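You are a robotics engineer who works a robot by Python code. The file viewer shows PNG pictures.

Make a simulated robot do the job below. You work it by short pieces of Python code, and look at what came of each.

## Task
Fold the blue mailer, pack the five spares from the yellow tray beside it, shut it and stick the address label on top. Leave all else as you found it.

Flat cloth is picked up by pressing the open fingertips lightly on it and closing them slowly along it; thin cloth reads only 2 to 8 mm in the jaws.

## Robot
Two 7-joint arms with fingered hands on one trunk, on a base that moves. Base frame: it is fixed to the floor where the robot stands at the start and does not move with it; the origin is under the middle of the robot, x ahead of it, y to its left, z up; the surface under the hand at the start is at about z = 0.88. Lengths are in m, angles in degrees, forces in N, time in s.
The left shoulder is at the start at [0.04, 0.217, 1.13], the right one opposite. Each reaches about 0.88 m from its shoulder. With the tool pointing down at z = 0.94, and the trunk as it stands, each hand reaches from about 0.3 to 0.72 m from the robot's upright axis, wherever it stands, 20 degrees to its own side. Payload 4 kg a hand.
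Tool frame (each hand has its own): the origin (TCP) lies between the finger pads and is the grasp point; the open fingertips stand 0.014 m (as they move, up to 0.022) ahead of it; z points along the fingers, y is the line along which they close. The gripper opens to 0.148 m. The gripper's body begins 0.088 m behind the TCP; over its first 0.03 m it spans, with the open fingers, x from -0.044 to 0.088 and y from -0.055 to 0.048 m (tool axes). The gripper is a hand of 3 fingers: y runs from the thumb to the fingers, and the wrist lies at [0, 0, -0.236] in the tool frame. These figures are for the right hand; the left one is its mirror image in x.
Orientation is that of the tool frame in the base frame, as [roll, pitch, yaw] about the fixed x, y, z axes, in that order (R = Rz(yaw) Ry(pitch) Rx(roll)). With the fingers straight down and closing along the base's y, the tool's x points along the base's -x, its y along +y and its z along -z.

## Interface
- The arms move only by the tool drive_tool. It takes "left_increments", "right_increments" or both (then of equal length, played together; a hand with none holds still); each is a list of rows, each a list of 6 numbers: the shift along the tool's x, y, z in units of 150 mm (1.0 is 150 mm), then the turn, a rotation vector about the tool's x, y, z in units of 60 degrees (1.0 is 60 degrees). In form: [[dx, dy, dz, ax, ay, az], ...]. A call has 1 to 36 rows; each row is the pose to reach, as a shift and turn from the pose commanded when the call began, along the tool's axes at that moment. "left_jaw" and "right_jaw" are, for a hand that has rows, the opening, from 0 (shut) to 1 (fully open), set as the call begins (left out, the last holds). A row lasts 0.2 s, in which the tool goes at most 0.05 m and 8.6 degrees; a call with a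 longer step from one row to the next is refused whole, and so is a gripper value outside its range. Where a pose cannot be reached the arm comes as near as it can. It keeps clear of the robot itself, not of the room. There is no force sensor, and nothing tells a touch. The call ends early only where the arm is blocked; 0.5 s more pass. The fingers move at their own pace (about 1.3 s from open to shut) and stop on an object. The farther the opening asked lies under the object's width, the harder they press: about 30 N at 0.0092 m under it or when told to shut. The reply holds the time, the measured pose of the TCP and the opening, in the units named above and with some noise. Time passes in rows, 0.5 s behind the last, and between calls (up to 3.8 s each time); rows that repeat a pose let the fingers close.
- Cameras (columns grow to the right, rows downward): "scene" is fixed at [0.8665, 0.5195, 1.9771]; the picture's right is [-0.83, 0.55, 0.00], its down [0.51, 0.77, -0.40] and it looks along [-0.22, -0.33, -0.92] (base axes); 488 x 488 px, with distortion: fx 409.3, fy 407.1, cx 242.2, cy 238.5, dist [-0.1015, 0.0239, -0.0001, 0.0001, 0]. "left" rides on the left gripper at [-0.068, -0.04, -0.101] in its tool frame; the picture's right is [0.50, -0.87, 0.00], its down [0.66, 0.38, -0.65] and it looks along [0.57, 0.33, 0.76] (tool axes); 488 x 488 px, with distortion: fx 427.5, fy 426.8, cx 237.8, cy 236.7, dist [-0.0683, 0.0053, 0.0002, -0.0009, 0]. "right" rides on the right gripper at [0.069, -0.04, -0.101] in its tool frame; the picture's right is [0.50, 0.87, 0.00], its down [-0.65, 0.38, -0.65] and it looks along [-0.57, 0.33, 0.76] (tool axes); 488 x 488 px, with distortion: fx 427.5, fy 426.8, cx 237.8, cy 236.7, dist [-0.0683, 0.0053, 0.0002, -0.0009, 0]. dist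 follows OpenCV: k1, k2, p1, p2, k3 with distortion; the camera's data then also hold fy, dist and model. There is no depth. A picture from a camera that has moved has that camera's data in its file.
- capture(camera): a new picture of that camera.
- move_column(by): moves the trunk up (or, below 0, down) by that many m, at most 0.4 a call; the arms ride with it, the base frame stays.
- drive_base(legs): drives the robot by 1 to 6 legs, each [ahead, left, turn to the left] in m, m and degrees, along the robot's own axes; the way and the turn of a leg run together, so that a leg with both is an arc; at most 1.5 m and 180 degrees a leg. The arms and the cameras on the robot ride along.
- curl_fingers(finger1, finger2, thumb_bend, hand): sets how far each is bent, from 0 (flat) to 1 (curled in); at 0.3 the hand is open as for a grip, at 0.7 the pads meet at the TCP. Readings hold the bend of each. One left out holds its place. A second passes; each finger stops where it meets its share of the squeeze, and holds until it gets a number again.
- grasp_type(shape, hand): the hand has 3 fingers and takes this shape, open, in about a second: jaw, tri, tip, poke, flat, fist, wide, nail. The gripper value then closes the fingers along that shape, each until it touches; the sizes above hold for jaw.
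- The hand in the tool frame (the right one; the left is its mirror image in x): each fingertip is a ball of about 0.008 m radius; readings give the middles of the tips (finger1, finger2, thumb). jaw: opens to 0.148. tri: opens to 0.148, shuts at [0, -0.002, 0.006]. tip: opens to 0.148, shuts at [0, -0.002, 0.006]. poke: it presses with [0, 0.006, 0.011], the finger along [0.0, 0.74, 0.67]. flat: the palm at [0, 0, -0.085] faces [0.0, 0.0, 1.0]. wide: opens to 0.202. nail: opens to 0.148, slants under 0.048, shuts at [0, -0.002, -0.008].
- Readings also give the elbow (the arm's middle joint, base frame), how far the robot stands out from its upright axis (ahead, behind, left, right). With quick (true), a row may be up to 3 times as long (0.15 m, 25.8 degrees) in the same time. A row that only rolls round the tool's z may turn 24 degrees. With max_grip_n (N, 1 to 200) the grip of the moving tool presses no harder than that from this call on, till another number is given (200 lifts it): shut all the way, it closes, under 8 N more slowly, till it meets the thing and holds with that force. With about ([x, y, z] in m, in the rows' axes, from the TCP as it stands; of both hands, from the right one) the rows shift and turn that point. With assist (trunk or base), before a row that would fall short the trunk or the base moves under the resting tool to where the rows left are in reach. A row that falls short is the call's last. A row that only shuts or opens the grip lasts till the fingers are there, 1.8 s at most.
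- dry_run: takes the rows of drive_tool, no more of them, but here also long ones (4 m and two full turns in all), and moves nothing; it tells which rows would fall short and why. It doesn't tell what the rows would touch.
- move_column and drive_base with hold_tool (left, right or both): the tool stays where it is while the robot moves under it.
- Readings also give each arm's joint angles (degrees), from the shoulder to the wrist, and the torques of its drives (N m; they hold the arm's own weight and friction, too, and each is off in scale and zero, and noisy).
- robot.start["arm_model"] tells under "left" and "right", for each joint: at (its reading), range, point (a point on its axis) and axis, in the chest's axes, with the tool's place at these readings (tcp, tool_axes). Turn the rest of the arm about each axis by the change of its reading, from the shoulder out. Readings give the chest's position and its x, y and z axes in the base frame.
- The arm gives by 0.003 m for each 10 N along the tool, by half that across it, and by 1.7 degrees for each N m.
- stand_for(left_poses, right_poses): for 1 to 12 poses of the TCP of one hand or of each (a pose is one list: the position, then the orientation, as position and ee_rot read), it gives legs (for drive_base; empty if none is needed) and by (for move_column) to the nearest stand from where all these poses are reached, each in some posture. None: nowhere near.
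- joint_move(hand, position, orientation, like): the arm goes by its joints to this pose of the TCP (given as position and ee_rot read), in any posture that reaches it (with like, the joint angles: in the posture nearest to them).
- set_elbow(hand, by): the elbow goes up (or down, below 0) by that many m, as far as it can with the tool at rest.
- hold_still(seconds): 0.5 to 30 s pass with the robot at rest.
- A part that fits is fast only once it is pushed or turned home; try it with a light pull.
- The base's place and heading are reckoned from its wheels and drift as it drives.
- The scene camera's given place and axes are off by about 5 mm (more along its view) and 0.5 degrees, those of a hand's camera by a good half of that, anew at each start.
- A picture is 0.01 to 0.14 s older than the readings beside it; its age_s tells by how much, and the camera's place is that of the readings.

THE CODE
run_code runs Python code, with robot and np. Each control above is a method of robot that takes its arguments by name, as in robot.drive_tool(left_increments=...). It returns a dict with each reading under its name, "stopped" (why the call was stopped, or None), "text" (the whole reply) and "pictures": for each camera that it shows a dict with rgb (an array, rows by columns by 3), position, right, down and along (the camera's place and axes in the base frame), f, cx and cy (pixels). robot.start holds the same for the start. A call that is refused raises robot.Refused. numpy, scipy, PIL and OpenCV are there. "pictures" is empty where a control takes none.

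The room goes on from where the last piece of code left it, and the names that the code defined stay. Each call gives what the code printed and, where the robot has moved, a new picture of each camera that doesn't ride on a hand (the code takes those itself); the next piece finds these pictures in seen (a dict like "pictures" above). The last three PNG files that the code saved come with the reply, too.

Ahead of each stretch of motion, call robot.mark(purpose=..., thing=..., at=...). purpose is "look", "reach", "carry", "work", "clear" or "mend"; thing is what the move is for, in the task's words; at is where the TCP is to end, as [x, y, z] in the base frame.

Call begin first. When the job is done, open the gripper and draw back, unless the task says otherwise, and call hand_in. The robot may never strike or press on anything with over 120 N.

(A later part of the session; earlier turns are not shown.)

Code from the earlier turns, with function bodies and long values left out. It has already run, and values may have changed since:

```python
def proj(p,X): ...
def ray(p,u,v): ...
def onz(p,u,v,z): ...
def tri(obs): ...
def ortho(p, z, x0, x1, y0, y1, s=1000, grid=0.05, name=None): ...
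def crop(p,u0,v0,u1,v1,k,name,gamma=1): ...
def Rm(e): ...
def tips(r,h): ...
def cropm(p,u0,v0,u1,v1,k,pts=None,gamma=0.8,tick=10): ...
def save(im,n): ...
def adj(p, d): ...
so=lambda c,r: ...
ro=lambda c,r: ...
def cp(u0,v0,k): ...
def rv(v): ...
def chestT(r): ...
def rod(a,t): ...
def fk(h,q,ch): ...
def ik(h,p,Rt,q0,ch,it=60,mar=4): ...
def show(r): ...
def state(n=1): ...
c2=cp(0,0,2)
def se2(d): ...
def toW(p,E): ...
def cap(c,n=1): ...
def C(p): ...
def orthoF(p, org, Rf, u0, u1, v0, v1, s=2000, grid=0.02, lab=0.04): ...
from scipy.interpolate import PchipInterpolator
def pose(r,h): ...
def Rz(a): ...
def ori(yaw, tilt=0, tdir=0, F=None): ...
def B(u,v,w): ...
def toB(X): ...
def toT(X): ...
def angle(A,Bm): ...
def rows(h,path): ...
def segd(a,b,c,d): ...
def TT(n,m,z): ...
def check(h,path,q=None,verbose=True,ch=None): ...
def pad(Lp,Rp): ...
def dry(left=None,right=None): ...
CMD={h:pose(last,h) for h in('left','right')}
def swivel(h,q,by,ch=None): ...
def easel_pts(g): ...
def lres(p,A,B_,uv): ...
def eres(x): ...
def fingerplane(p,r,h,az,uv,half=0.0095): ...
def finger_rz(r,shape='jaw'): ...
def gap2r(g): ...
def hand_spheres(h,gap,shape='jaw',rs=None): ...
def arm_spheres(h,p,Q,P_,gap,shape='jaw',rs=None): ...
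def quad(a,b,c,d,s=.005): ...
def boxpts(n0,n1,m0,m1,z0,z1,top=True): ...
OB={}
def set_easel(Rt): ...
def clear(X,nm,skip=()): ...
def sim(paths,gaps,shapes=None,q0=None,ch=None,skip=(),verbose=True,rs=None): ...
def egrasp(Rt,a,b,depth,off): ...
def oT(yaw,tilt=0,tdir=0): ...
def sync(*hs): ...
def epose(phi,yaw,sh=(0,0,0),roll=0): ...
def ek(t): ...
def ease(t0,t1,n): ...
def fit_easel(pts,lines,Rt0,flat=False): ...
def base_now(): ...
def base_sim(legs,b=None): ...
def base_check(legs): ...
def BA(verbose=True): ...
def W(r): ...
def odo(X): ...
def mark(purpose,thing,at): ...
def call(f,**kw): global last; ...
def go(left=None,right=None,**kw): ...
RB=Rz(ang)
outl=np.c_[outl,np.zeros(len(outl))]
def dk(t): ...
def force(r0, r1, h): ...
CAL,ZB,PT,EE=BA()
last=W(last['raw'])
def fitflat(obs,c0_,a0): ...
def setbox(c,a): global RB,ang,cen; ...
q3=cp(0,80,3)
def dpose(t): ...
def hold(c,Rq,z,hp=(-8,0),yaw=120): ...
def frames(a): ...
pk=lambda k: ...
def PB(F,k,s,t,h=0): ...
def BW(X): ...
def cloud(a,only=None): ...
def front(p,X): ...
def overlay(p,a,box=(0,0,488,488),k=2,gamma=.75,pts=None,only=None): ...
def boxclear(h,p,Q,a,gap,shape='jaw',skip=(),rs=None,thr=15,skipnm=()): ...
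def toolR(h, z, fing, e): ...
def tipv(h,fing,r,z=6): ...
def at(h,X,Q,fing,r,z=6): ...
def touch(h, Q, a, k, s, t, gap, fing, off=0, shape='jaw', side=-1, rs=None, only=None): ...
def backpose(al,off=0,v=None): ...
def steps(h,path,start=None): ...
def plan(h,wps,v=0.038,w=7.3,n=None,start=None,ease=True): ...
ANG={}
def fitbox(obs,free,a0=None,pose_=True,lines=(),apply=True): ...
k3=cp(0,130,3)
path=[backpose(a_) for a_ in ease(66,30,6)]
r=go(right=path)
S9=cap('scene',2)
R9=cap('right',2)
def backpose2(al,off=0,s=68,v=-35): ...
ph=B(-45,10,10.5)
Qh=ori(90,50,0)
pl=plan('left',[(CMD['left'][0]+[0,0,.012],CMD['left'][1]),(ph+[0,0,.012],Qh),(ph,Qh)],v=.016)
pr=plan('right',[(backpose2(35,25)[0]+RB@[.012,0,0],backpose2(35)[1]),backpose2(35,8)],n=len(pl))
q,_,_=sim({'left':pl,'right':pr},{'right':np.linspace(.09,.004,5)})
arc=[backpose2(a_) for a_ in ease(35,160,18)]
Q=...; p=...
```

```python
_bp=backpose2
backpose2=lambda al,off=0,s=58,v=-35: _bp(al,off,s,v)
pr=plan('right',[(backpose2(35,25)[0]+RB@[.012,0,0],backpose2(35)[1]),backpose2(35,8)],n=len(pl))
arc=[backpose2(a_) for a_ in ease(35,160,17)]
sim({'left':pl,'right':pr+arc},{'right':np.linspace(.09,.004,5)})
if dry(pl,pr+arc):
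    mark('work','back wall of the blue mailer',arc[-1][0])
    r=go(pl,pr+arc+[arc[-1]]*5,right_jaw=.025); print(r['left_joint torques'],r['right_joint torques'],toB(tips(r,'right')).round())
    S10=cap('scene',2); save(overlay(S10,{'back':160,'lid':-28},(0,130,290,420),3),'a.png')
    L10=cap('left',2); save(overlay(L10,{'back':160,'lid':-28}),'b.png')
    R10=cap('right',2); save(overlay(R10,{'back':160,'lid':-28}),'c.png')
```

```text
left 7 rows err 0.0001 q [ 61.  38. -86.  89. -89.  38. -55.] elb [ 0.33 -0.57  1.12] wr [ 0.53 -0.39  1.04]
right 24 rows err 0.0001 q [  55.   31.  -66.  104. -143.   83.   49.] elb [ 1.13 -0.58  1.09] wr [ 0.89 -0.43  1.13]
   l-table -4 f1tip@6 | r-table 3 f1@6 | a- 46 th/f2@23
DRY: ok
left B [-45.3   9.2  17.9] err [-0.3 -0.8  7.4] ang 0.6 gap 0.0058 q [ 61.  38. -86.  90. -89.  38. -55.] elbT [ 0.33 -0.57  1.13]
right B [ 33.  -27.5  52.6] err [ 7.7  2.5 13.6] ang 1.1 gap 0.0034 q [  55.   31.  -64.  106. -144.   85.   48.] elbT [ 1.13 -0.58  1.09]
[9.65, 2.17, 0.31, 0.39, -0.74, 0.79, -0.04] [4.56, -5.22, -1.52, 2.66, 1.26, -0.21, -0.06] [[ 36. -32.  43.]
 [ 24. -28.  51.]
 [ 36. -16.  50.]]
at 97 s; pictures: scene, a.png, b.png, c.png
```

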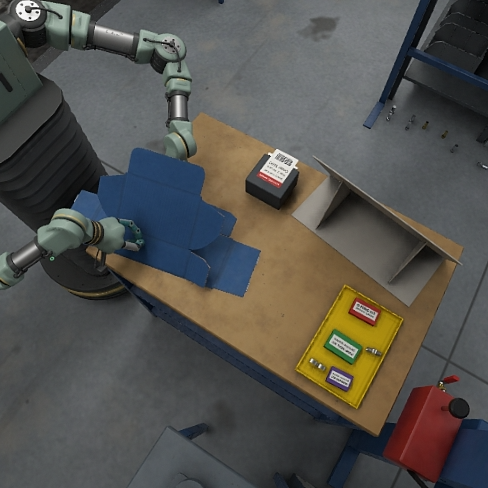

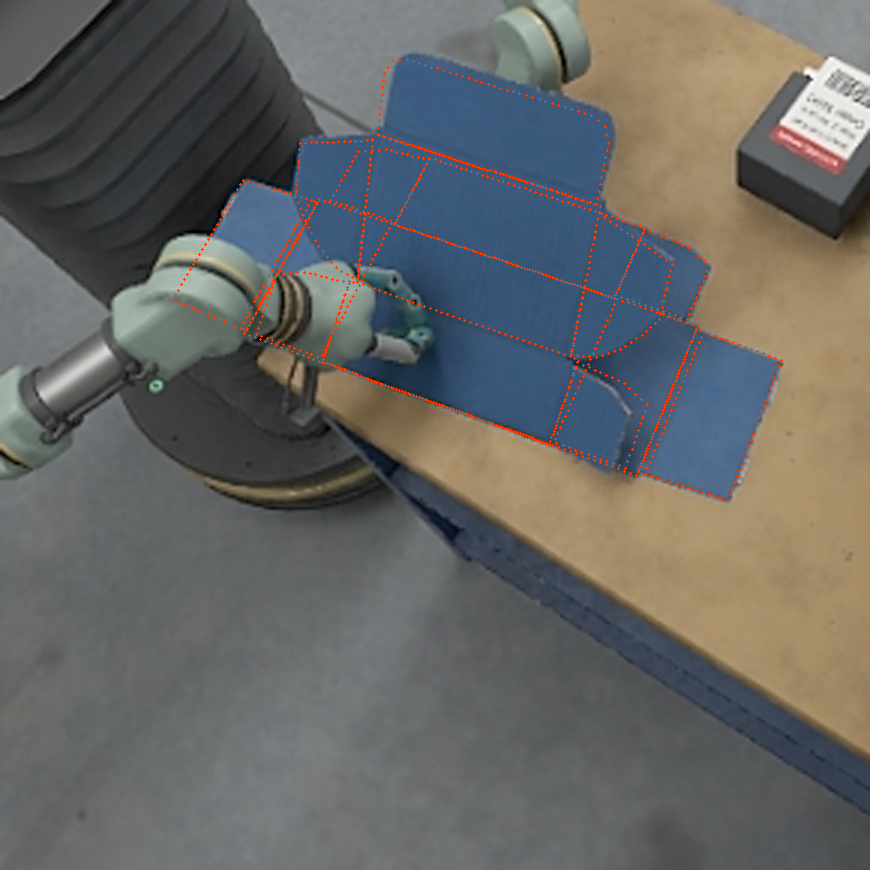

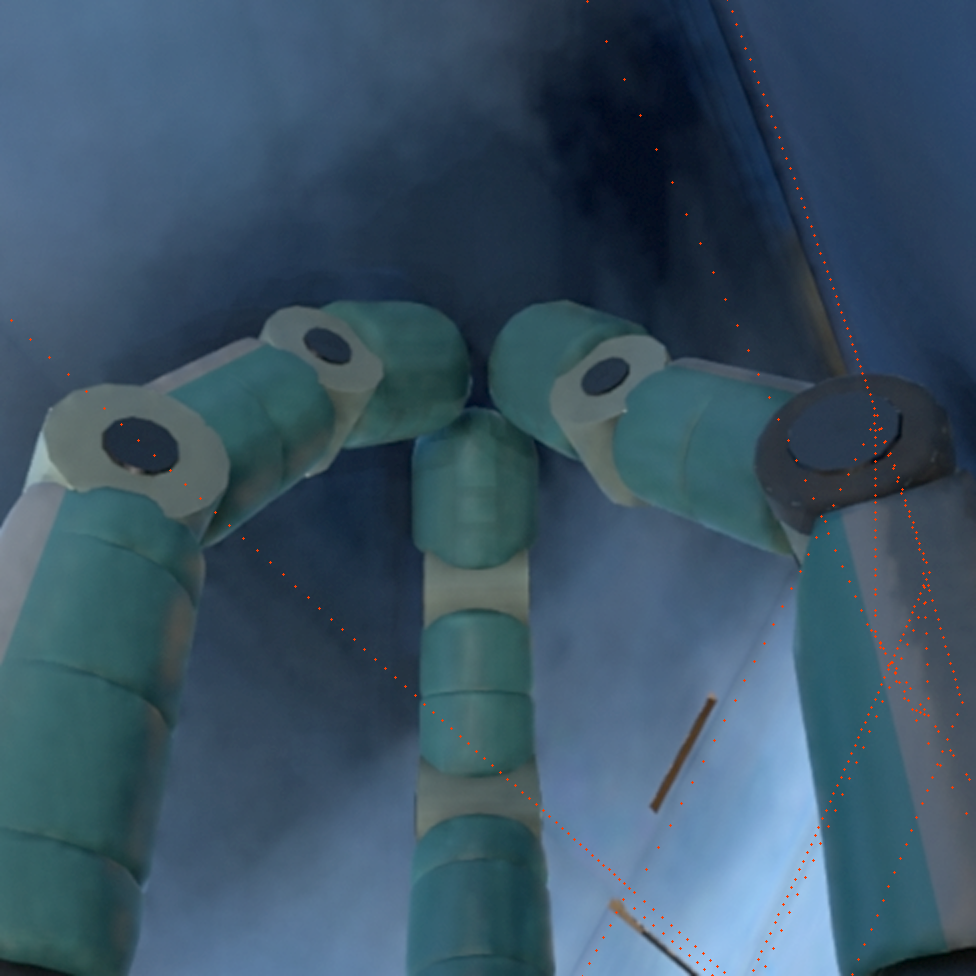

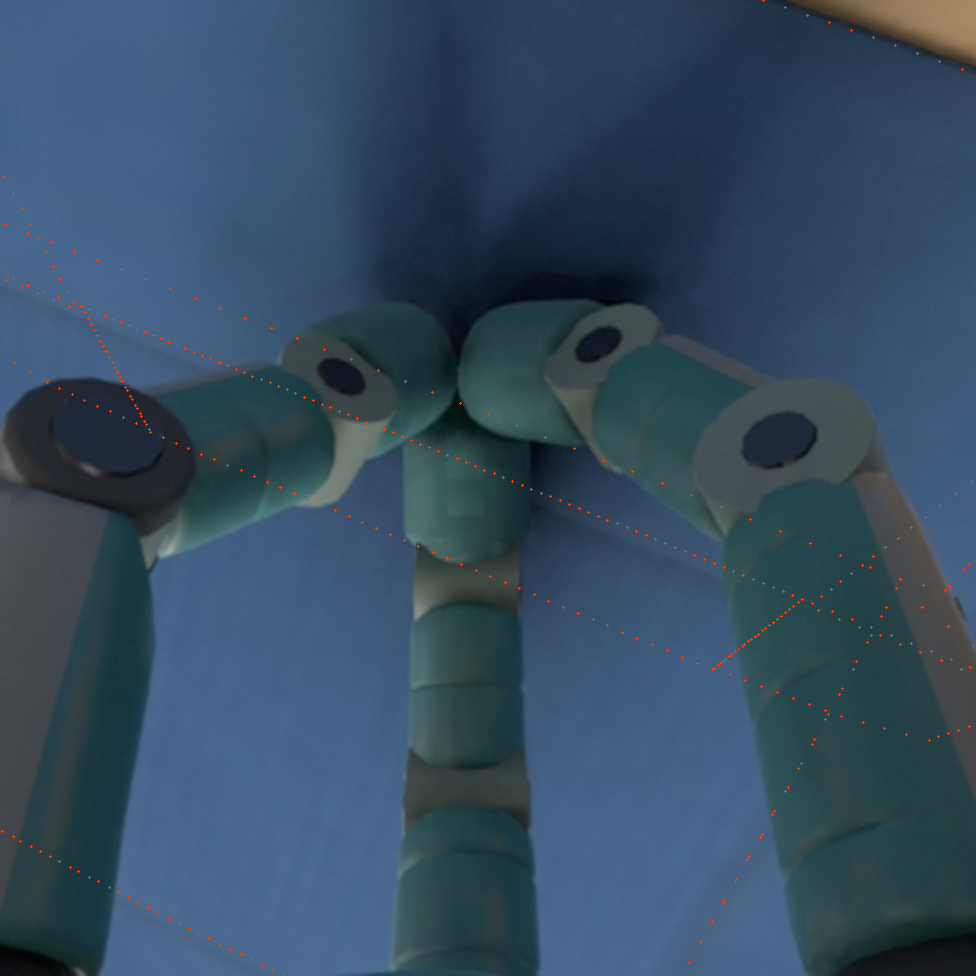

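```python
fitbox([('inL',80,-73,S10,k3(781,361)),('inL',80,73,S10,k3(732,502)),('inR',80,-73,S10,k3(243,182)),('lid',0,112,S10,k3(570,361)),('ebL',75,64.5,S10,k3(632,410)),('ebL',75,3,S10,k3(620,467)),('lid',154,112,S10,k3(603,207)),('lid',154,-112,S10,k3(377,133))],['back','lid','ebL'],{'back':150,'lid':-20,'ebL':-20},pose_=False,lines=[('back',(83.5,-112),(83.5,112),R10,c2(0,288)),('back',(83.5,-112),(83.5,112),R10,c2(720,580))],apply=False)
path=[backpose2(a_) for a_ in ease(160,50,11)]; print(steps('right',path))
r=go(right=path); print(r['left_joint torques'],r['right_joint torques'])
S11=cap('scene',2); save(overlay(S11,{'back':75},(0,130,290,420),3),'a.png')
R11=cap('right',2); save(overlay(R11,{'back':75}),'c.png')
```

```text
res [-0.1 -0.2 -1.4 -0.6  0.  -0.6 -2.2 -0.9  1.3 -0.  -0.6  1.7 -0.5 -2.6
 -1.1 -2.1 -0.6  0.2] shift B [0. 0.] turn 0.01 {'back': np.float64(145.4), 'lid': np.float64(-5.8), 'ebL': np.float64(-11.9)}
(np.float64(0.014131374827074277), np.float64(9.851520758586604))
Traceback (most recent call last):
  File "code54", line 4, in <module>
    r=go(right=path); print(r['left_joint torques'],r['right_joint torques'])
  File "code33", line 56, in go
    r=call('drive_tool',**kw)
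  File "code33", line 49, in call
    last=W(getattr(robot,f)(**kw)); LOG.append(last)
           ~~~~~~~~~~~~~~~~^^^^^^
Refused: row 5 steps farther than a row can; nothing moved
at 97 s; pictures: scene
```

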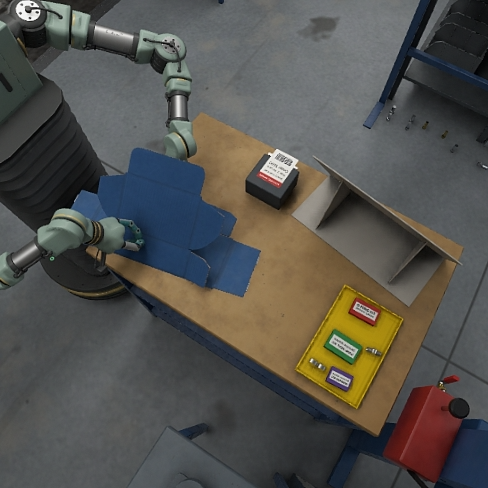

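```python
def backpose3(al):
    if al<=160: return backpose2(al)
    return touch('right',backpose2(160)[1],{'back':al},'back',58,-35,.004,'f1',0,only=('f1tip','f2tip','thtip'))
pl=plan('left',[(B(-55,10,24),Qh),(B(-150,10,27),Qh),(B(-265,10,45),ori(90,42,0))],v=.035)
pr=[backpose2(154)]*(len(pl)-2)+[backpose3(a_) for a_ in ease(154,173,5)]
sim({'left':pl,'right':pr},{})
print(boxclear('left',*pl[-1],{'back':173},.005,thr=50))
if dry(pl,pr):
    r=go(pl,pr+[pr[-1]]*4); print(r['right_joint torques'],toB(tips(r,'right')).round())
    S10=cap('scene',2); save(overlay(S10,{'back':170},(0,100,290,390),3),'a.png')
    L10=cap('left',2); save(overlay(L10,{'back':170}),'b.png')
```

```text
left 9 rows err 0.0000 q [ 63.  63. -83.  95. -79.  56. -80.] elb [ 0.22 -0.67  1.19] wr [ 0.34 -0.43  1.1 ]
right 12 rows err 0.0000 q [  53.   29.  -66.  103. -145.   83.   48.] elb [ 1.12 -0.58  1.08] wr [ 0.88 -0.44  1.11]
   l-table 9 f1tip@0 | r-table 11 f1tip@11 | a- 55 th/f2@0
tuck:13thtip
DRY: ok
left B [-267.     9.7   44.4] err [-2.  -0.3 -0.6] ang 0.2 gap 0.0058 q [ 64.  64. -84.  97. -80.  55. -78.] elbT [ 0.21 -0.67  1.19]
right B [ 19.4 -29.3  27.1] err [-0.8  0.6  0.3] ang 0.2 gap 0.0037 q [  53.   30.  -66.  104. -145.   84.   49.] elbT [ 1.12 -0.58  1.08]
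[13.47, 1.92, 5.42, 4.71, 0.01, -0.56, -0.05] [[ 22. -34.  17.]
 [  8. -28.  26.]
 [ 22. -18.  24.]]
at 101 s; pictures: scene, a.png, b.png
```

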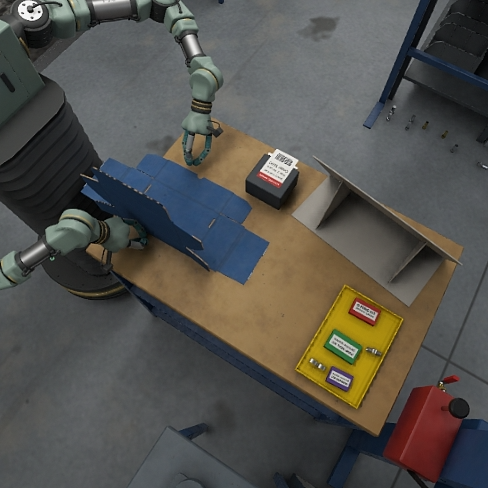

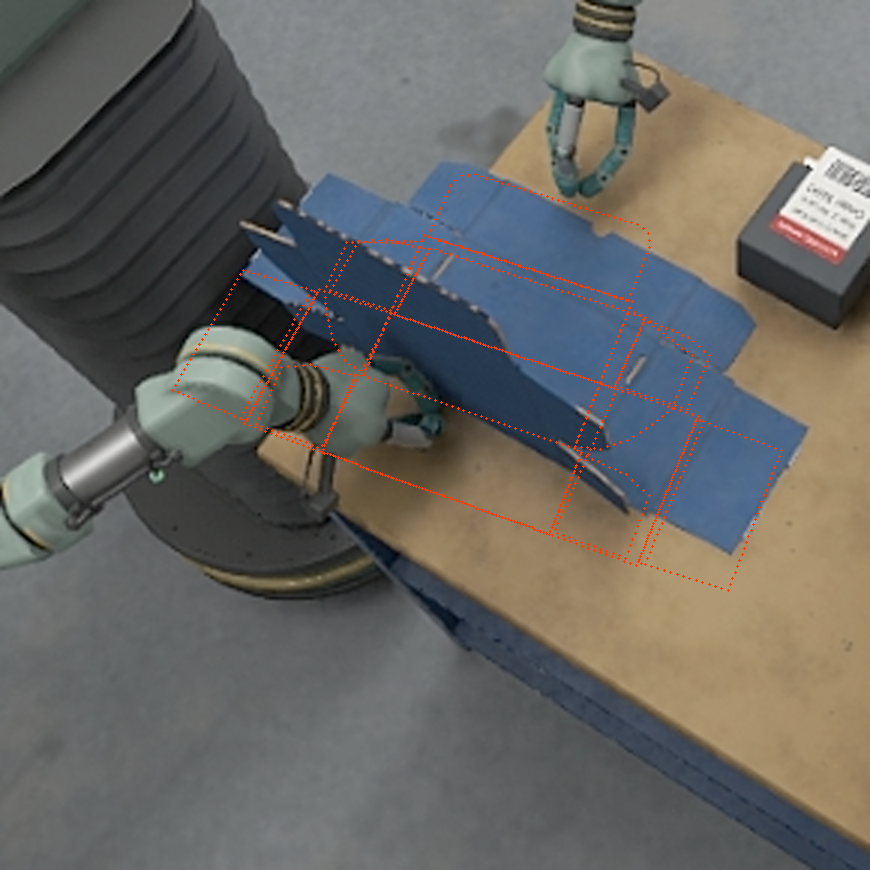

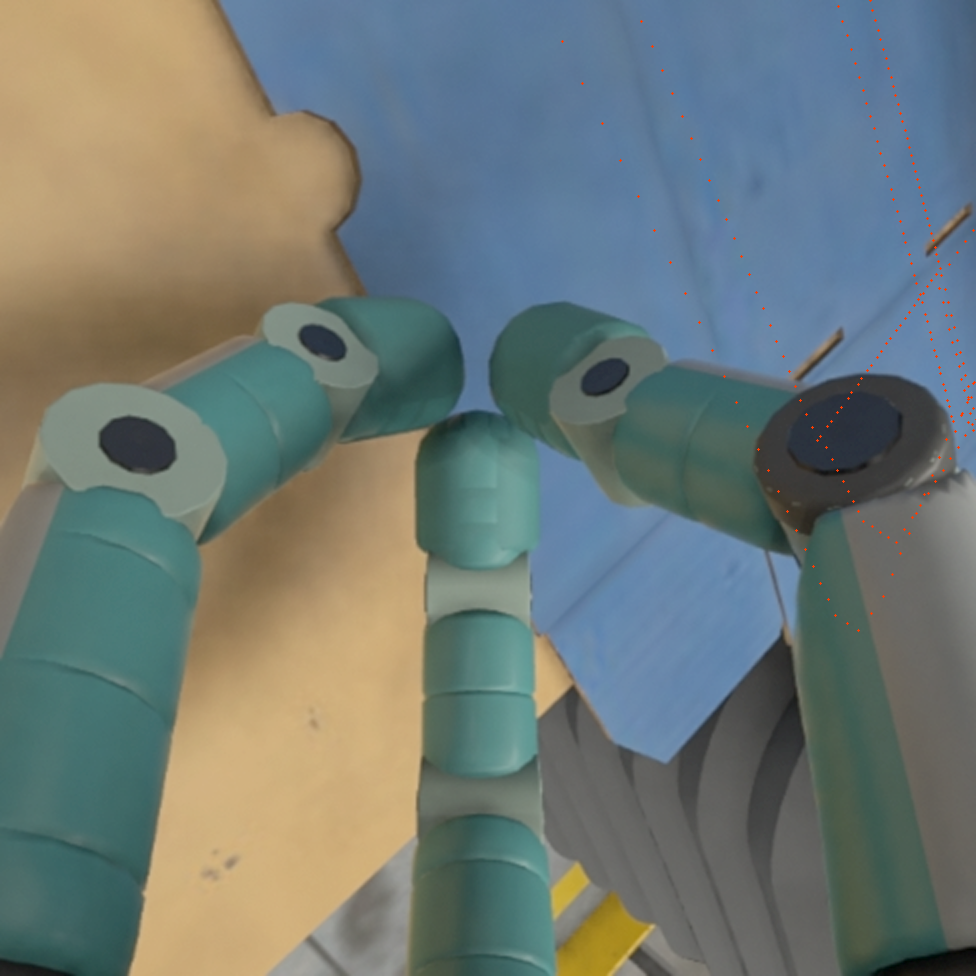

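```python
k4=cp(0,100,3)
cen=TT(.69,-.36,ZB); ang=24.4; RB=Rz(ang)
fitbox([('inL',80,-73,S10,k4(808,428)),('inL',80,73,S10,k4(732,554)),('inR',80,-73,S10,k4(327,173)),('outL',-6.5,-42.5,S10,k4(635,369)),('outR',-6.5,-42.5,S10,k4(442,266)),('front',72,0,S10,k4(598,236)),('dustR',74,122,S10,k4(241,223)),('dustL',74,122,S10,k4(606,427)),('ebL',75,3,S10,k4(628,512)),('efR',75,64.5,L10,c2(667,762)),('front',82.5,11,L10,c2(273,115))],['back','lid'],{'back':95})
p,Q=pose(last,'right'); print(toB(p).round(),boxclear('right',p,Q,ANG,.004,thr=30))
save(overlay(S10,ANG,(40,120,290,320),4),'a.png'); R10=cap('right',2); save(overlay(R10,ANG),'c.png')
```

```text
res [ 0.9 -0.2  0.2 -0.4  1.3 -1.   0.8 -0.7  1.4 -1.   0.3 -0.8  0.7  0.1
 -0.8 -0.1  2.9 -1.7 -1.7 -0.3  1.8 -0.1] shift B [-24.6  -0.1] turn 1.41 {'back': np.float64(73.2), 'lid': np.float64(24.7)}
box T [ 0.6654 -0.3601  0.8821] yaw T 1.41
[113. -19.  27.] base:26f2tip back:-9f2 lid:-6f2
at 101 s; pictures: a.png, c.png
```

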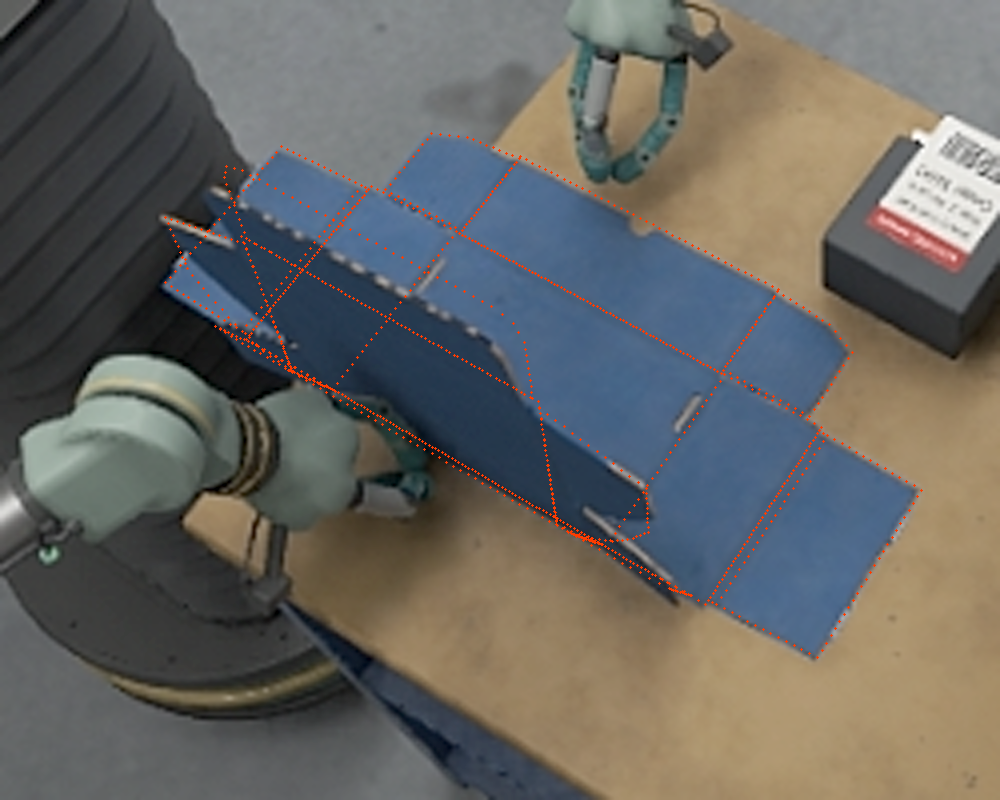

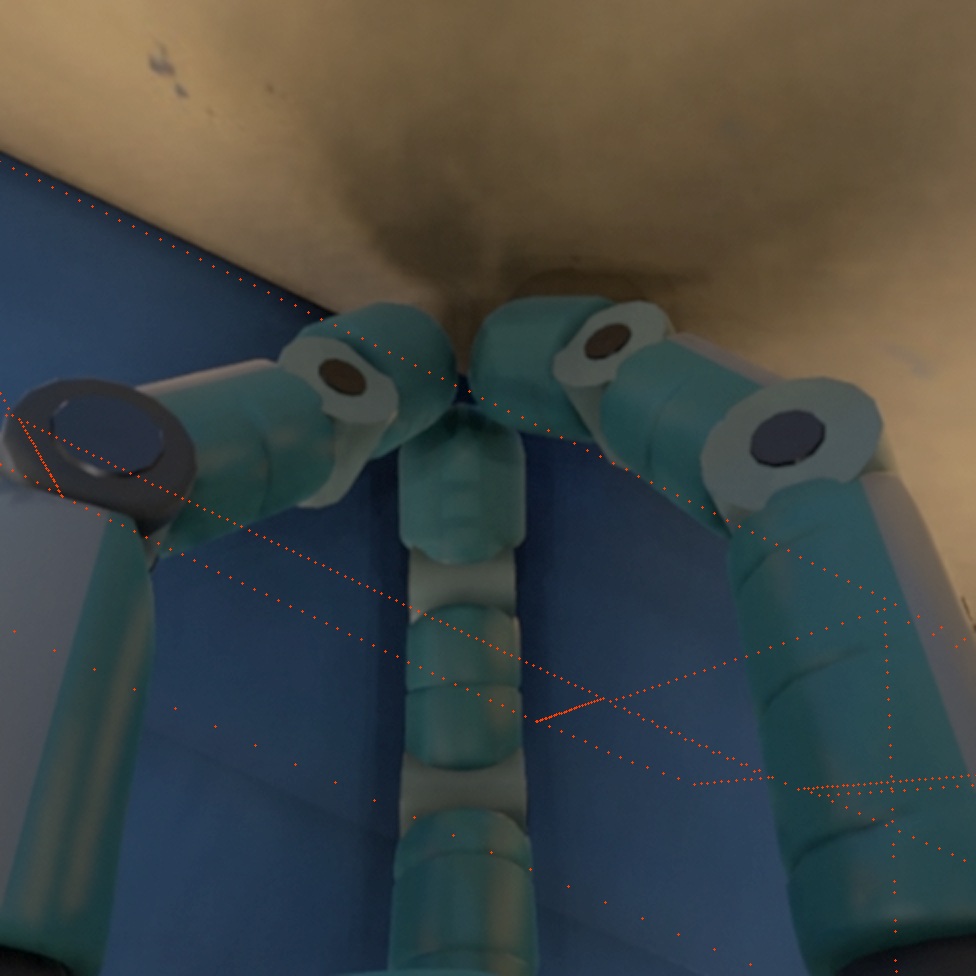

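```python
k5=cp(40,120,4)
fitbox([('dustR',74,122,S10,k5(161,217)),('dustL',74,122,S10,k5(647,483)),('ebL',0,80.5,S10,k5(585,510)),('ebL',75,64.5,S10,k5(673,582)),('lid',154,-112,S10,k5(234,245))],['back','lid'],{'back':88,'lid':0},pose_=False,lines=[('back',(83.5,-112),(83.5,112),R10,c2(165,735)),('back',(83.5,-112),(83.5,112),R10,c2(720,970))])
p,Q=pose(last,'right'); print(toB(p).round(),boxclear('right',p,Q,ANG,.004,thr=30))
save(overlay(S10,ANG,(40,120,290,320),4),'a.png')
```

```text
res [ 0.  -0.2 -0.8  1.2 -1.9  1.5  0.8 -1.6 -0.2 -1.6 -1.6  2.6] shift B [-0.  0.] turn 0.04 {'back': np.float64(82.4), 'lid': np.float64(9.0)}
[113. -19.  27.] base:26f2tip back:-6f2 lid:-1f2
at 101 s; pictures: a.png
```

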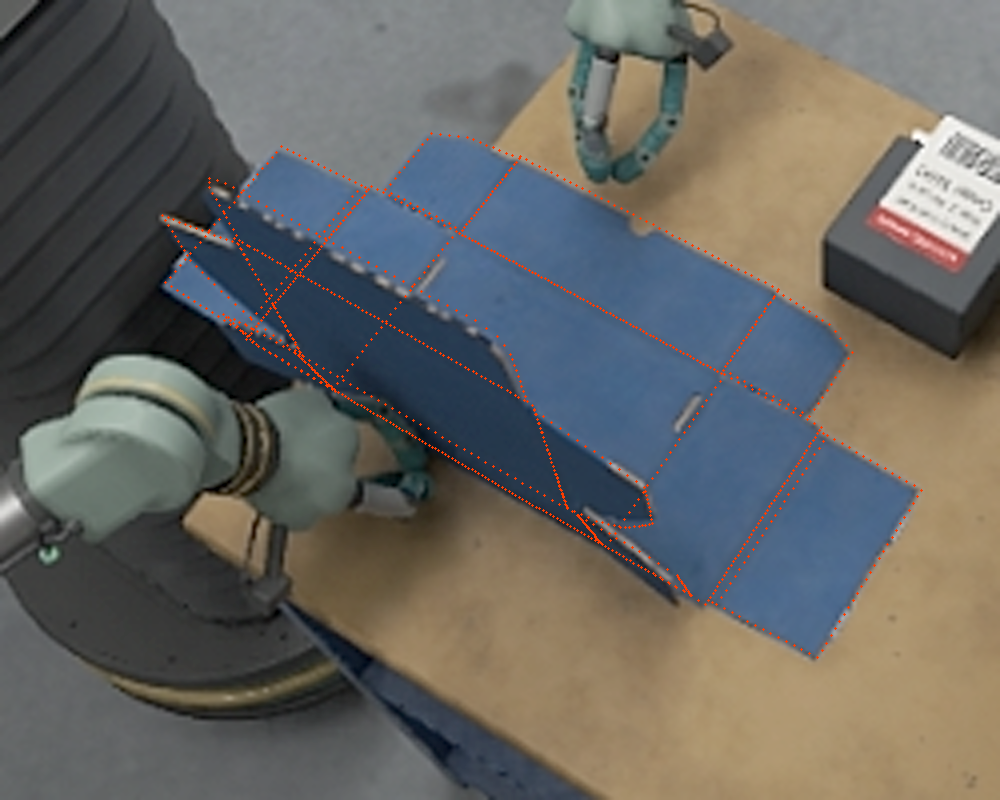

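```python
sync(); p,Q=CMD['right']
pr=plan('right',[(B(190,-50,40),Q),(B(300,-130,70),Q),(B(345,-150,90),Q)],v=.03)
pl=plan('left',[(B(-165,5,95),ori(105,30,0)),(B(-25,0,50),ori(150))],n=len(pr))
sim({'left':pl,'right':pr},{'left':np.linspace(.006,.148,7)})
for i,(p,Q) in enumerate(pl): 
    s_=boxclear('left',p,Q,{'back':90},min(.148,.006+.024*i),thr=25)
    if s_: print(i,s_)
if dry(pl,pr):
    mark('reach','base of the blue mailer',B(-12,0,6))
    r=go(pl,pr,left_jaw=.86)
    S12=cap('scene',3); save(overlay(S12,{'back':70},(20,120,300,360),4),'a.png')
    L12=cap('left',2); save(overlay(L12,{'back':70}),'b.png')
```

```text
left 12 rows err 0.0000 q [  86.   25. -102.   90. -121.   91.   12.] elb [ 0.4  -0.5   1.24] wr [ 0.64 -0.36  1.17]
right 12 rows err 0.0000 q [  39.   75.  -51.  128. -116.   70.   35.] elb [ 1.31 -0.77  1.19] wr [ 1.12 -0.56  1.18]
   l-table 38 f1tip@11 | r-table 13 f1tip@0
DRY: ok
left B [-22.8   1.5  51.9] err [2.2 1.5 1.9] ang 0.2 gap 0.1725 q [  86.   25. -101.   90. -121.   92.   11.] elbT [ 0.4  -0.5   1.24]
right B [ 343.9 -151.    88.9] err [-1.1 -1.  -1.1] ang 0.1 gap 0.0034 q [  39.   75.  -50.  129. -117.   71.   36.] elbT [ 1.31 -0.77  1.19]
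at 105 s; pictures: scene, a.png, b.png
```

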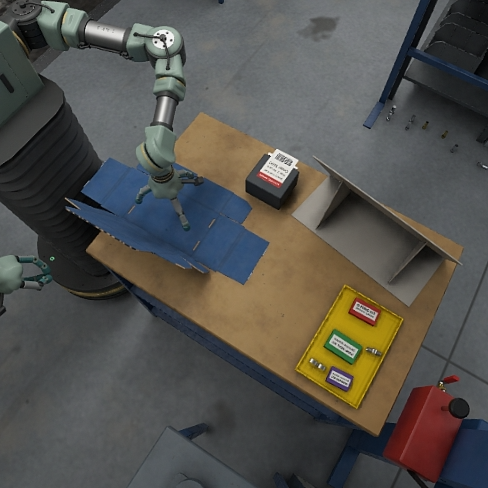

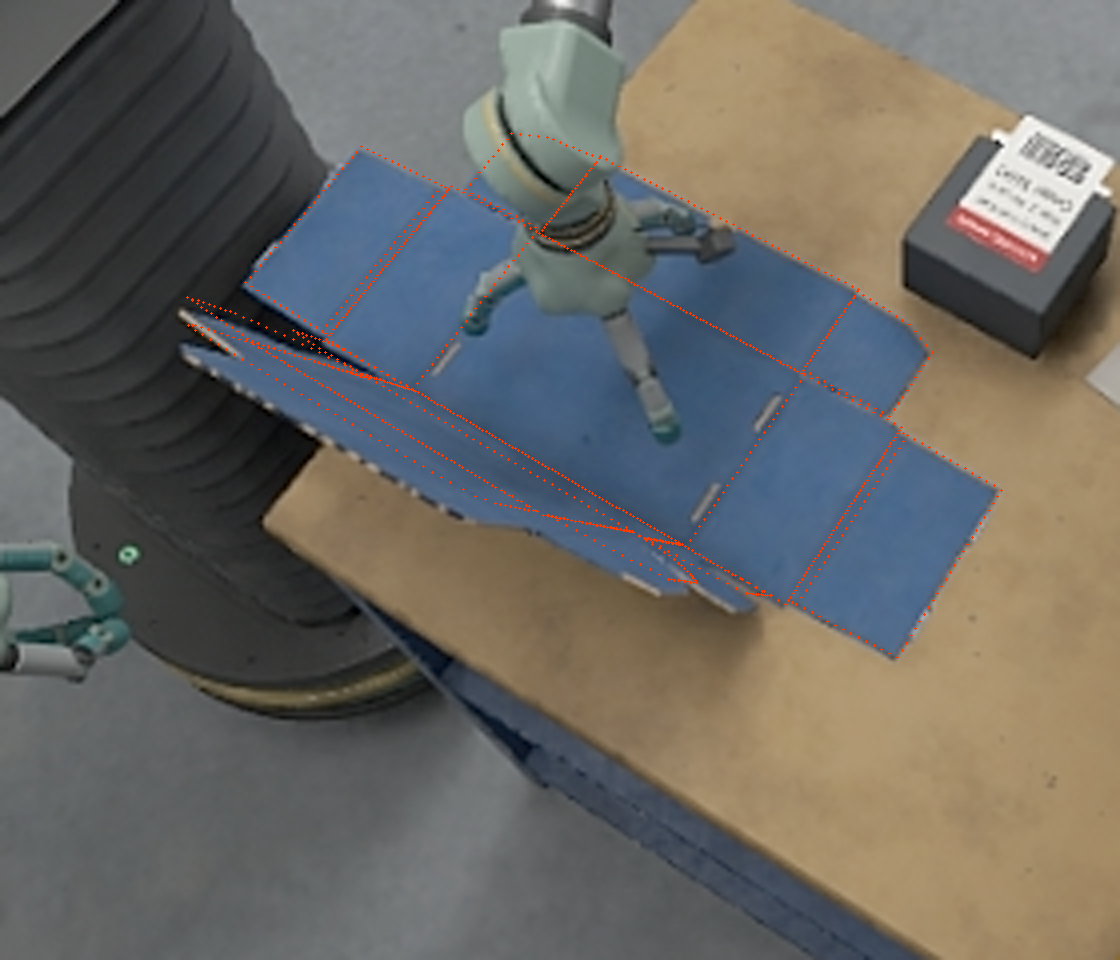

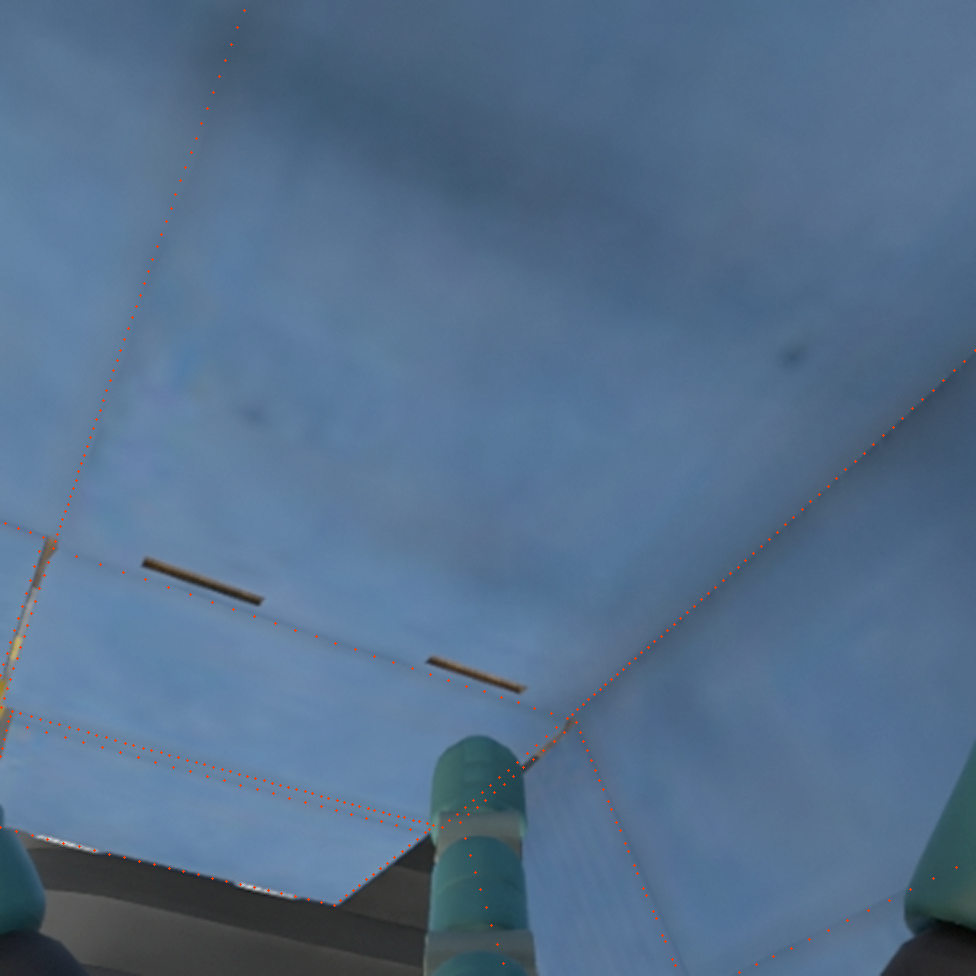

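```python
k6=cp(20,120,4)
fitbox([('dustR',74,122,S12,k6(181,312)),('dustL',74,122,S12,k6(660,593)),('ebL',75,64.5,S12,k6(735,612)),('tuck',72,-102,S12,k6(183,354))],['back','lid','ebL'],{'back':66,'lid':0,'ebL':-8},pose_=False,lines=[('back',(83.5,-112),(83.5,112),L12,c2(900,892)),('tuck',(77,-88),(77,88),S12,k6(442,510))])
sync('left')
c0=toT(cen); DK=np.array([[c0[0],c0[1],ang-24.4],[.72,-.362,22],[.765,-.365,50]])
zc=ZB+.0057-.004
path=plan('left',[hold(cen,RB,ZB+.014,(-12,0),150),hold(cen,RB,zc,(-12,0),150)],v=.018)+[hold(*dk(t),zc,(-12,0),150) for t in ease(0,2,13)]
sim({'left':path},{'left':.148})
if dry(left=path):
    mark('carry','blue mailer blank',TT(.752,-.355,zc))
    r=go(left=path); print(r['left_joint torques'])
    S13=cap('scene',2); c,Rq=dk(2); save(cropm(S13,0,80,330,410,3,proj(C(S13),(outl@Rq.T+c)[::4])),'a.png')
```

```text
res [-0.2 -0.5  0.1  0.1 -0.2 -0.1 -1.8 -1.1 -1.  -0.4] shift B [-0.  0.] turn 0.03 {'back': np.float64(68.8), 'lid': np.float64(-2.1), 'ebL': np.float64(-9.7)}
left 18 rows err 0.0001 q [  75.    9.  -95.   79. -132.   96.   63.] elb [ 0.51 -0.49  1.17] wr [ 0.76 -0.38  1.12]
   l-table -11 f1tip@4
DRY: ok
left B [ 92.4 -14.9   5.3] err [0.9 1.4 3.6] ang 0.8 gap 0.1734 q [  76.    9.  -95.   79. -132.   96.   62.] elbT [ 0.5  -0.49  1.18]
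[12.48, -1.35, 2.51, 0.64, 0.08, 0.26, 0.53]
at 109 s; pictures: scene, a.png
```

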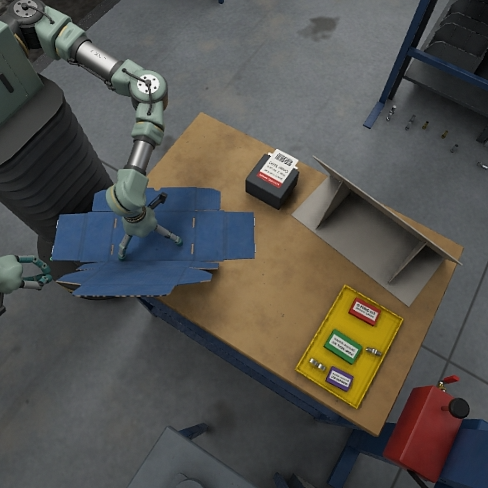

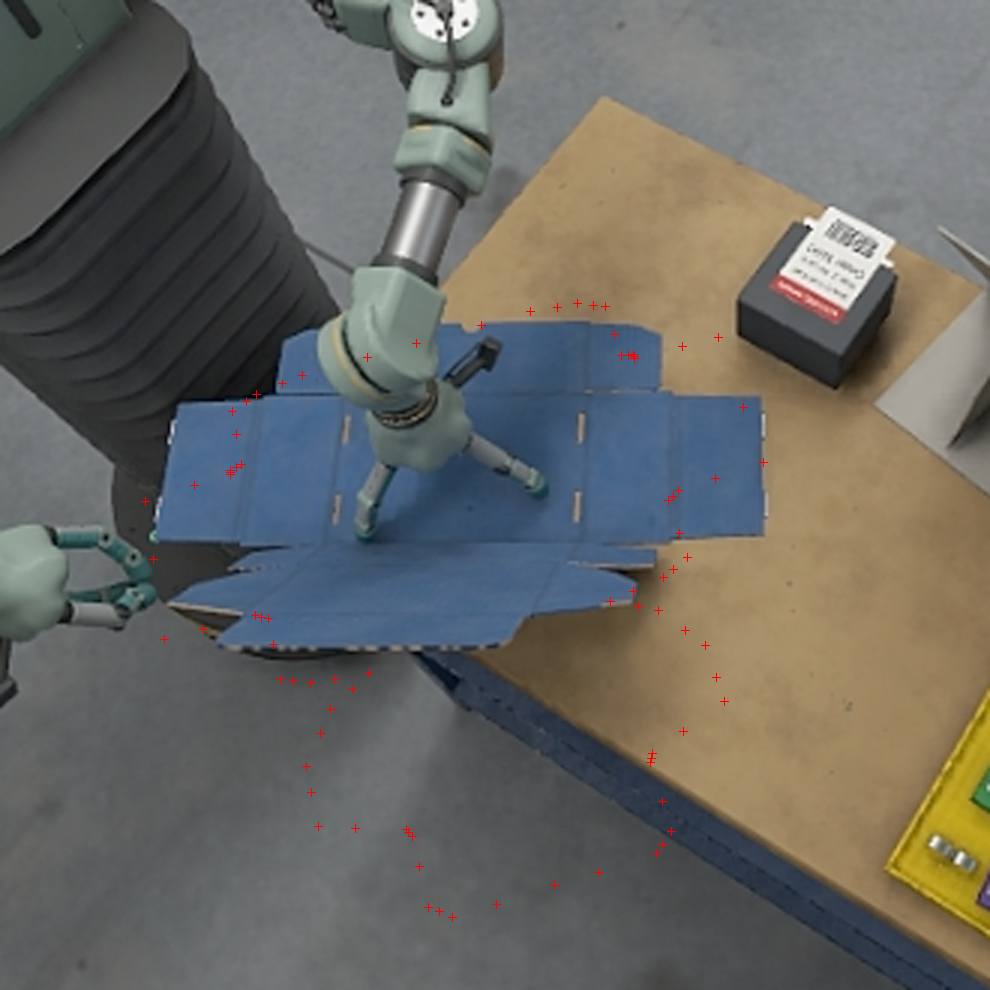

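```python
Sc13=C(S13)
setbox(*fitflat([((-73,294),Sc13,q3(761,397)),((73,294),Sc13,q3(764,535)),((-42.5,116),Sc13,q3(581,428)),((42.5,116),Sc13,q3(577,507)),((-42.5,-116),Sc13,q3(346,429)),((42.5,-116),Sc13,q3(337,508)),((-73,-294),Sc13,q3(177,402))],TT(.75,-.36,0),56))
print(toB(tips(last,'left')).round(1))
p,Q=CMD['left']; rel=RB.T@(p-cen); Qrel=RB.T@Q
c0=toT(cen); DK=np.array([[c0[0],c0[1],ang-24.4],[.772,-.378,50],[.772,-.375,72]])
def dpose(t):
    c,Rq=dk(t); return c+Rq@rel,Rq@Qrel
print(min(OB['disp'].query(outl[np.abs(outl[:,0])<.09]@dk(t)[1].T+dk(t)[0])[0].min() for t in np.linspace(0,2,30)))
path=[dpose(t) for t in ease(0,2,10)]; sim({'left':path},{'left':.148})
if dry(left=path):
    r=go(left=path); print(r['left_joint torques'])
    S13=cap('scene',2); c,Rq=dk(2); save(cropm(S13,0,80,330,410,3,proj(C(S13),(outl@Rq.T+c)[::4])),'a.png')
```

```text
res [ 0.   0.1 -0.1  0.1 -0.3 -0.5 -0.2 -0.1  0.3 -0.1 -0.1  0.1  0.6  0.4]
box T [ 0.748  -0.3673  0.8821] yaw T 32.55
[[-85.8 -35.8   6.7]
 [ 70.6 -75.6   7.2]
 [ 28.   82.7   7.2]]
0.028240217186766448
left 10 rows err 0.0001 q [  72.    5.  -89.   74. -139.  102.   99.] elb [ 0.53 -0.5   1.16] wr [ 0.78 -0.38  1.12]
   l-table -11 f1tip@0
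DRY: ok
left B [ 26.6 -26.6   6. ] err [ 0.5 -1.5  4.3] ang 1.4 gap 0.1704 q [  73.    5.  -89.   75. -138.  102.   98.] elbT [ 0.53 -0.49  1.16]
[12.85, -0.09, 2.4, -1.72, -0.66, 0.08, 0.71]
at 112 s; pictures: scene, a.png
```

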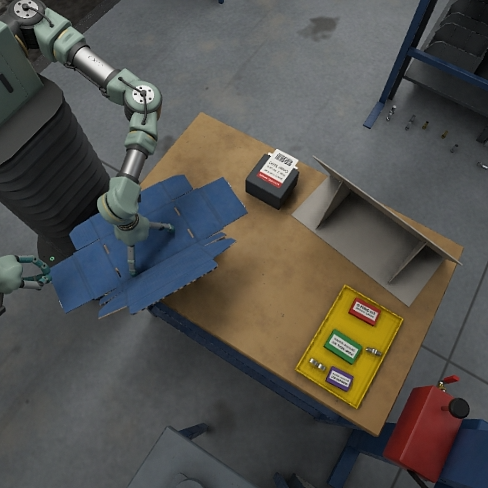

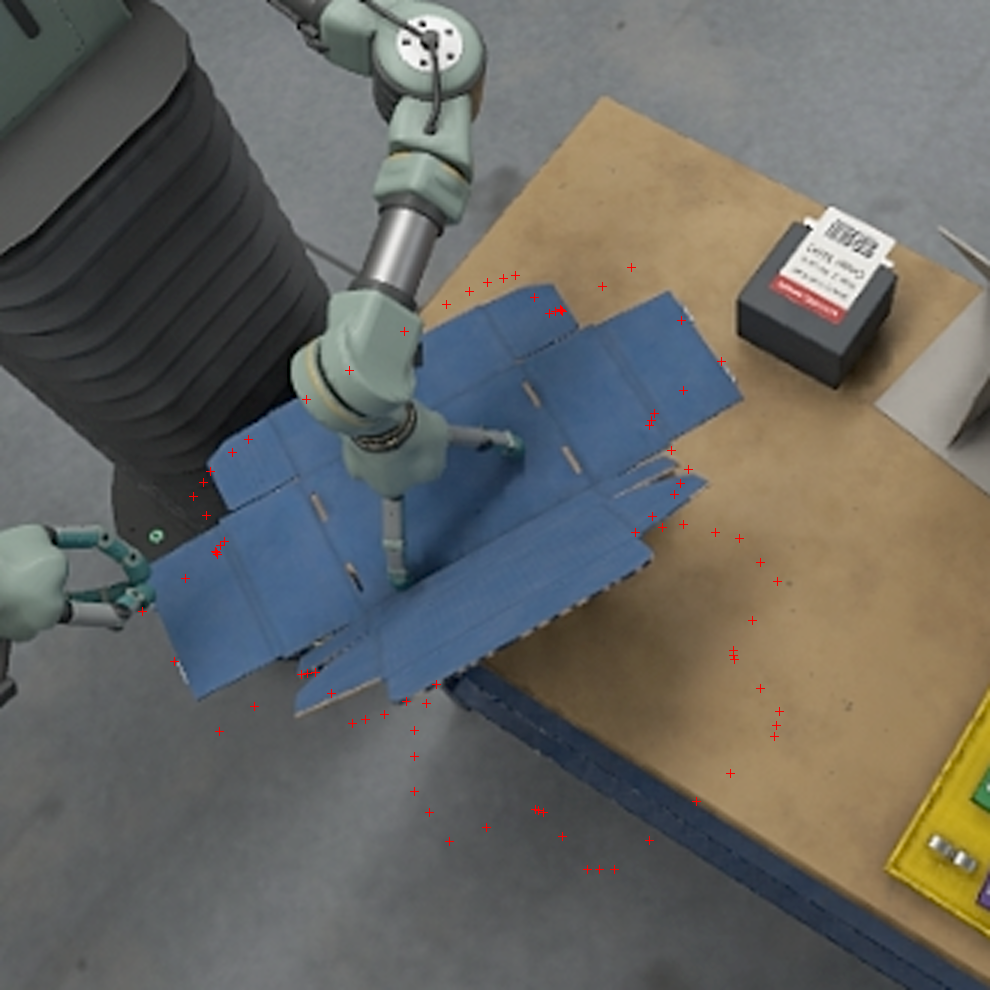

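```python
Sc13=C(S13)
setbox(*fitflat([((-73,294),Sc13,q3(669,291)),((73,294),Sc13,q3(743,399)),((-42.5,116),Sc13,q3(531,394)),((42.5,116),Sc13,q3(571,460)),((-42.5,-116),Sc13,q3(318,507)),((42.5,-116),Sc13,q3(353,577)),((73,-294),Sc13,q3(198,699))],TT(.76,-.37,0),87))
print(toB(tips(last,'left')).round(1))
p,Q=CMD['left']; rel=RB.T@(p-cen); Qrel=RB.T@Q
c0=toT(cen); DK=np.array([[c0[0],c0[1],ang-24.4],[c0[0],-.376,80],[.758,-.373,94]])
print(min(OB['disp'].query(outl[np.abs(outl[:,0])<.09]@dk(t)[1].T+dk(t)[0])[0].min() for t in np.linspace(0,2,30)))
path=[dpose(t) for t in ease(0,2,8)]; sim({'left':path},{'left':.148})
if dry(left=path):
    r=go(left=path); print(r['left_joint torques'])
    S13=cap('scene',3); c,Rq=dk(2); save(cropm(S13,0,80,330,410,3,proj(C(S13),(outl@Rq.T+c)[::4])),'a.png')
```

```text
res [ 0.1 -0.   0.2 -0.3 -0.3 -0.1 -0.1  0.   0.2 -0.2  0.7  0.2 -0.9  0.3]
box T [ 0.7691 -0.3689  0.8821] yaw T 63.61
[[-84.6 -52.8   6.2]
 [ 71.1 -74.    6.9]
 [  9.8  76.8   7.5]]
0.02544920472043615
left 8 rows err 0.0001 q [  69.    6.  -84.   74. -144.  106.  125.] elb [ 0.52 -0.5   1.14] wr [ 0.77 -0.37  1.12]
   l-table -11 f1tip@0
DRY: ok
left B [ 1.6 -8.   5.4] err [ 1.  -3.7  3.7] ang 1.1 gap 0.1741 q [  70.    6.  -85.   76. -144.  106.  125.] elbT [ 0.52 -0.5   1.15]
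[12.31, 1.63, 2.88, -0.72, -0.66, 0.41, 0.53]
at 114 s; pictures: scene, a.png
```

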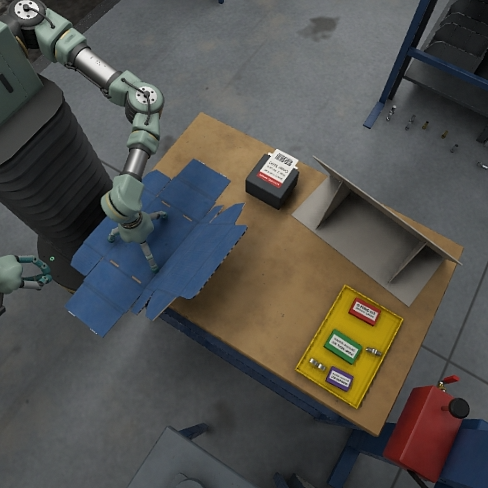

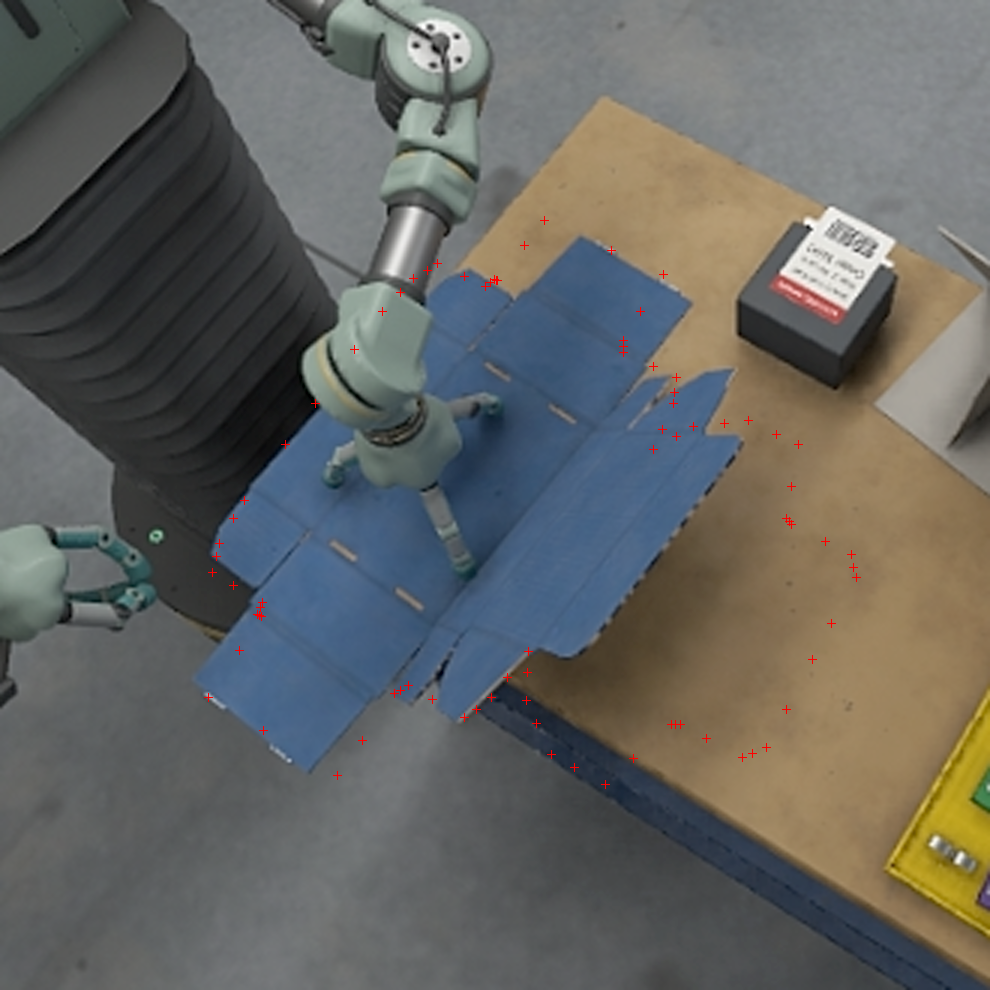

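```python
Sc13=C(S13)
setbox(*fitflat([((-73,294),Sc13,q3(582,236)),((73,294),Sc13,q3(693,302)),((-42.5,116),Sc13,q3(497,372)),((42.5,116),Sc13,q3(562,413)),((-42.5,-116),Sc13,q3(343,550)),((42.5,-116),Sc13,q3(409,598)),((73,-294),Sc13,q3(309,773)),((-73,-294),Sc13,q3(194,682))],TT(.76,-.37,0),110))
fitbox([('dustR',74,122,S13,q3(458,722)),('dustL',74,122,S13,q3(735,368)),('tuck',72,102,S13,q3(742,440))],['back'],dict(ANG),pose_=False)
print(toB(tips(last,'left')).round(1))
print('table corner in B',toB(TT(.89,-.503,ZB)).round(),toB(TT(.5,-.503,ZB)).round(),toB(TT(.89,-.2,ZB)).round(),'robot',toB(TT(*base_now()[:2],0)).round())
save(overlay(S13,ANG,(40,140,290,360),4),'a.png')
```

```text
res [-0.5 -0.3  0.   0.  -0.2 -0.1  0.3  0.6  0.1 -0.1  0.6  0.2 -0.   0.2
 -0.4 -0.5]
box T [ 0.762  -0.3619  0.8821] yaw T 87.40
res [ 0.2 -0.   0.9 -0.6  0.5 -0.8] shift B [-0. -0.] turn -0.03 {'back': np.float64(54.5)}
[[-90.2 -64.5   8. ]
 [ 71.9 -62.9   8. ]
 [-10.9  79.3   8.5]]
table corner in B [-135. -134.    0.] [-153.  255.    0.] [ 168. -121.    0.] robot [-525.   -5. -882.]
at 114 s; pictures: a.png
```

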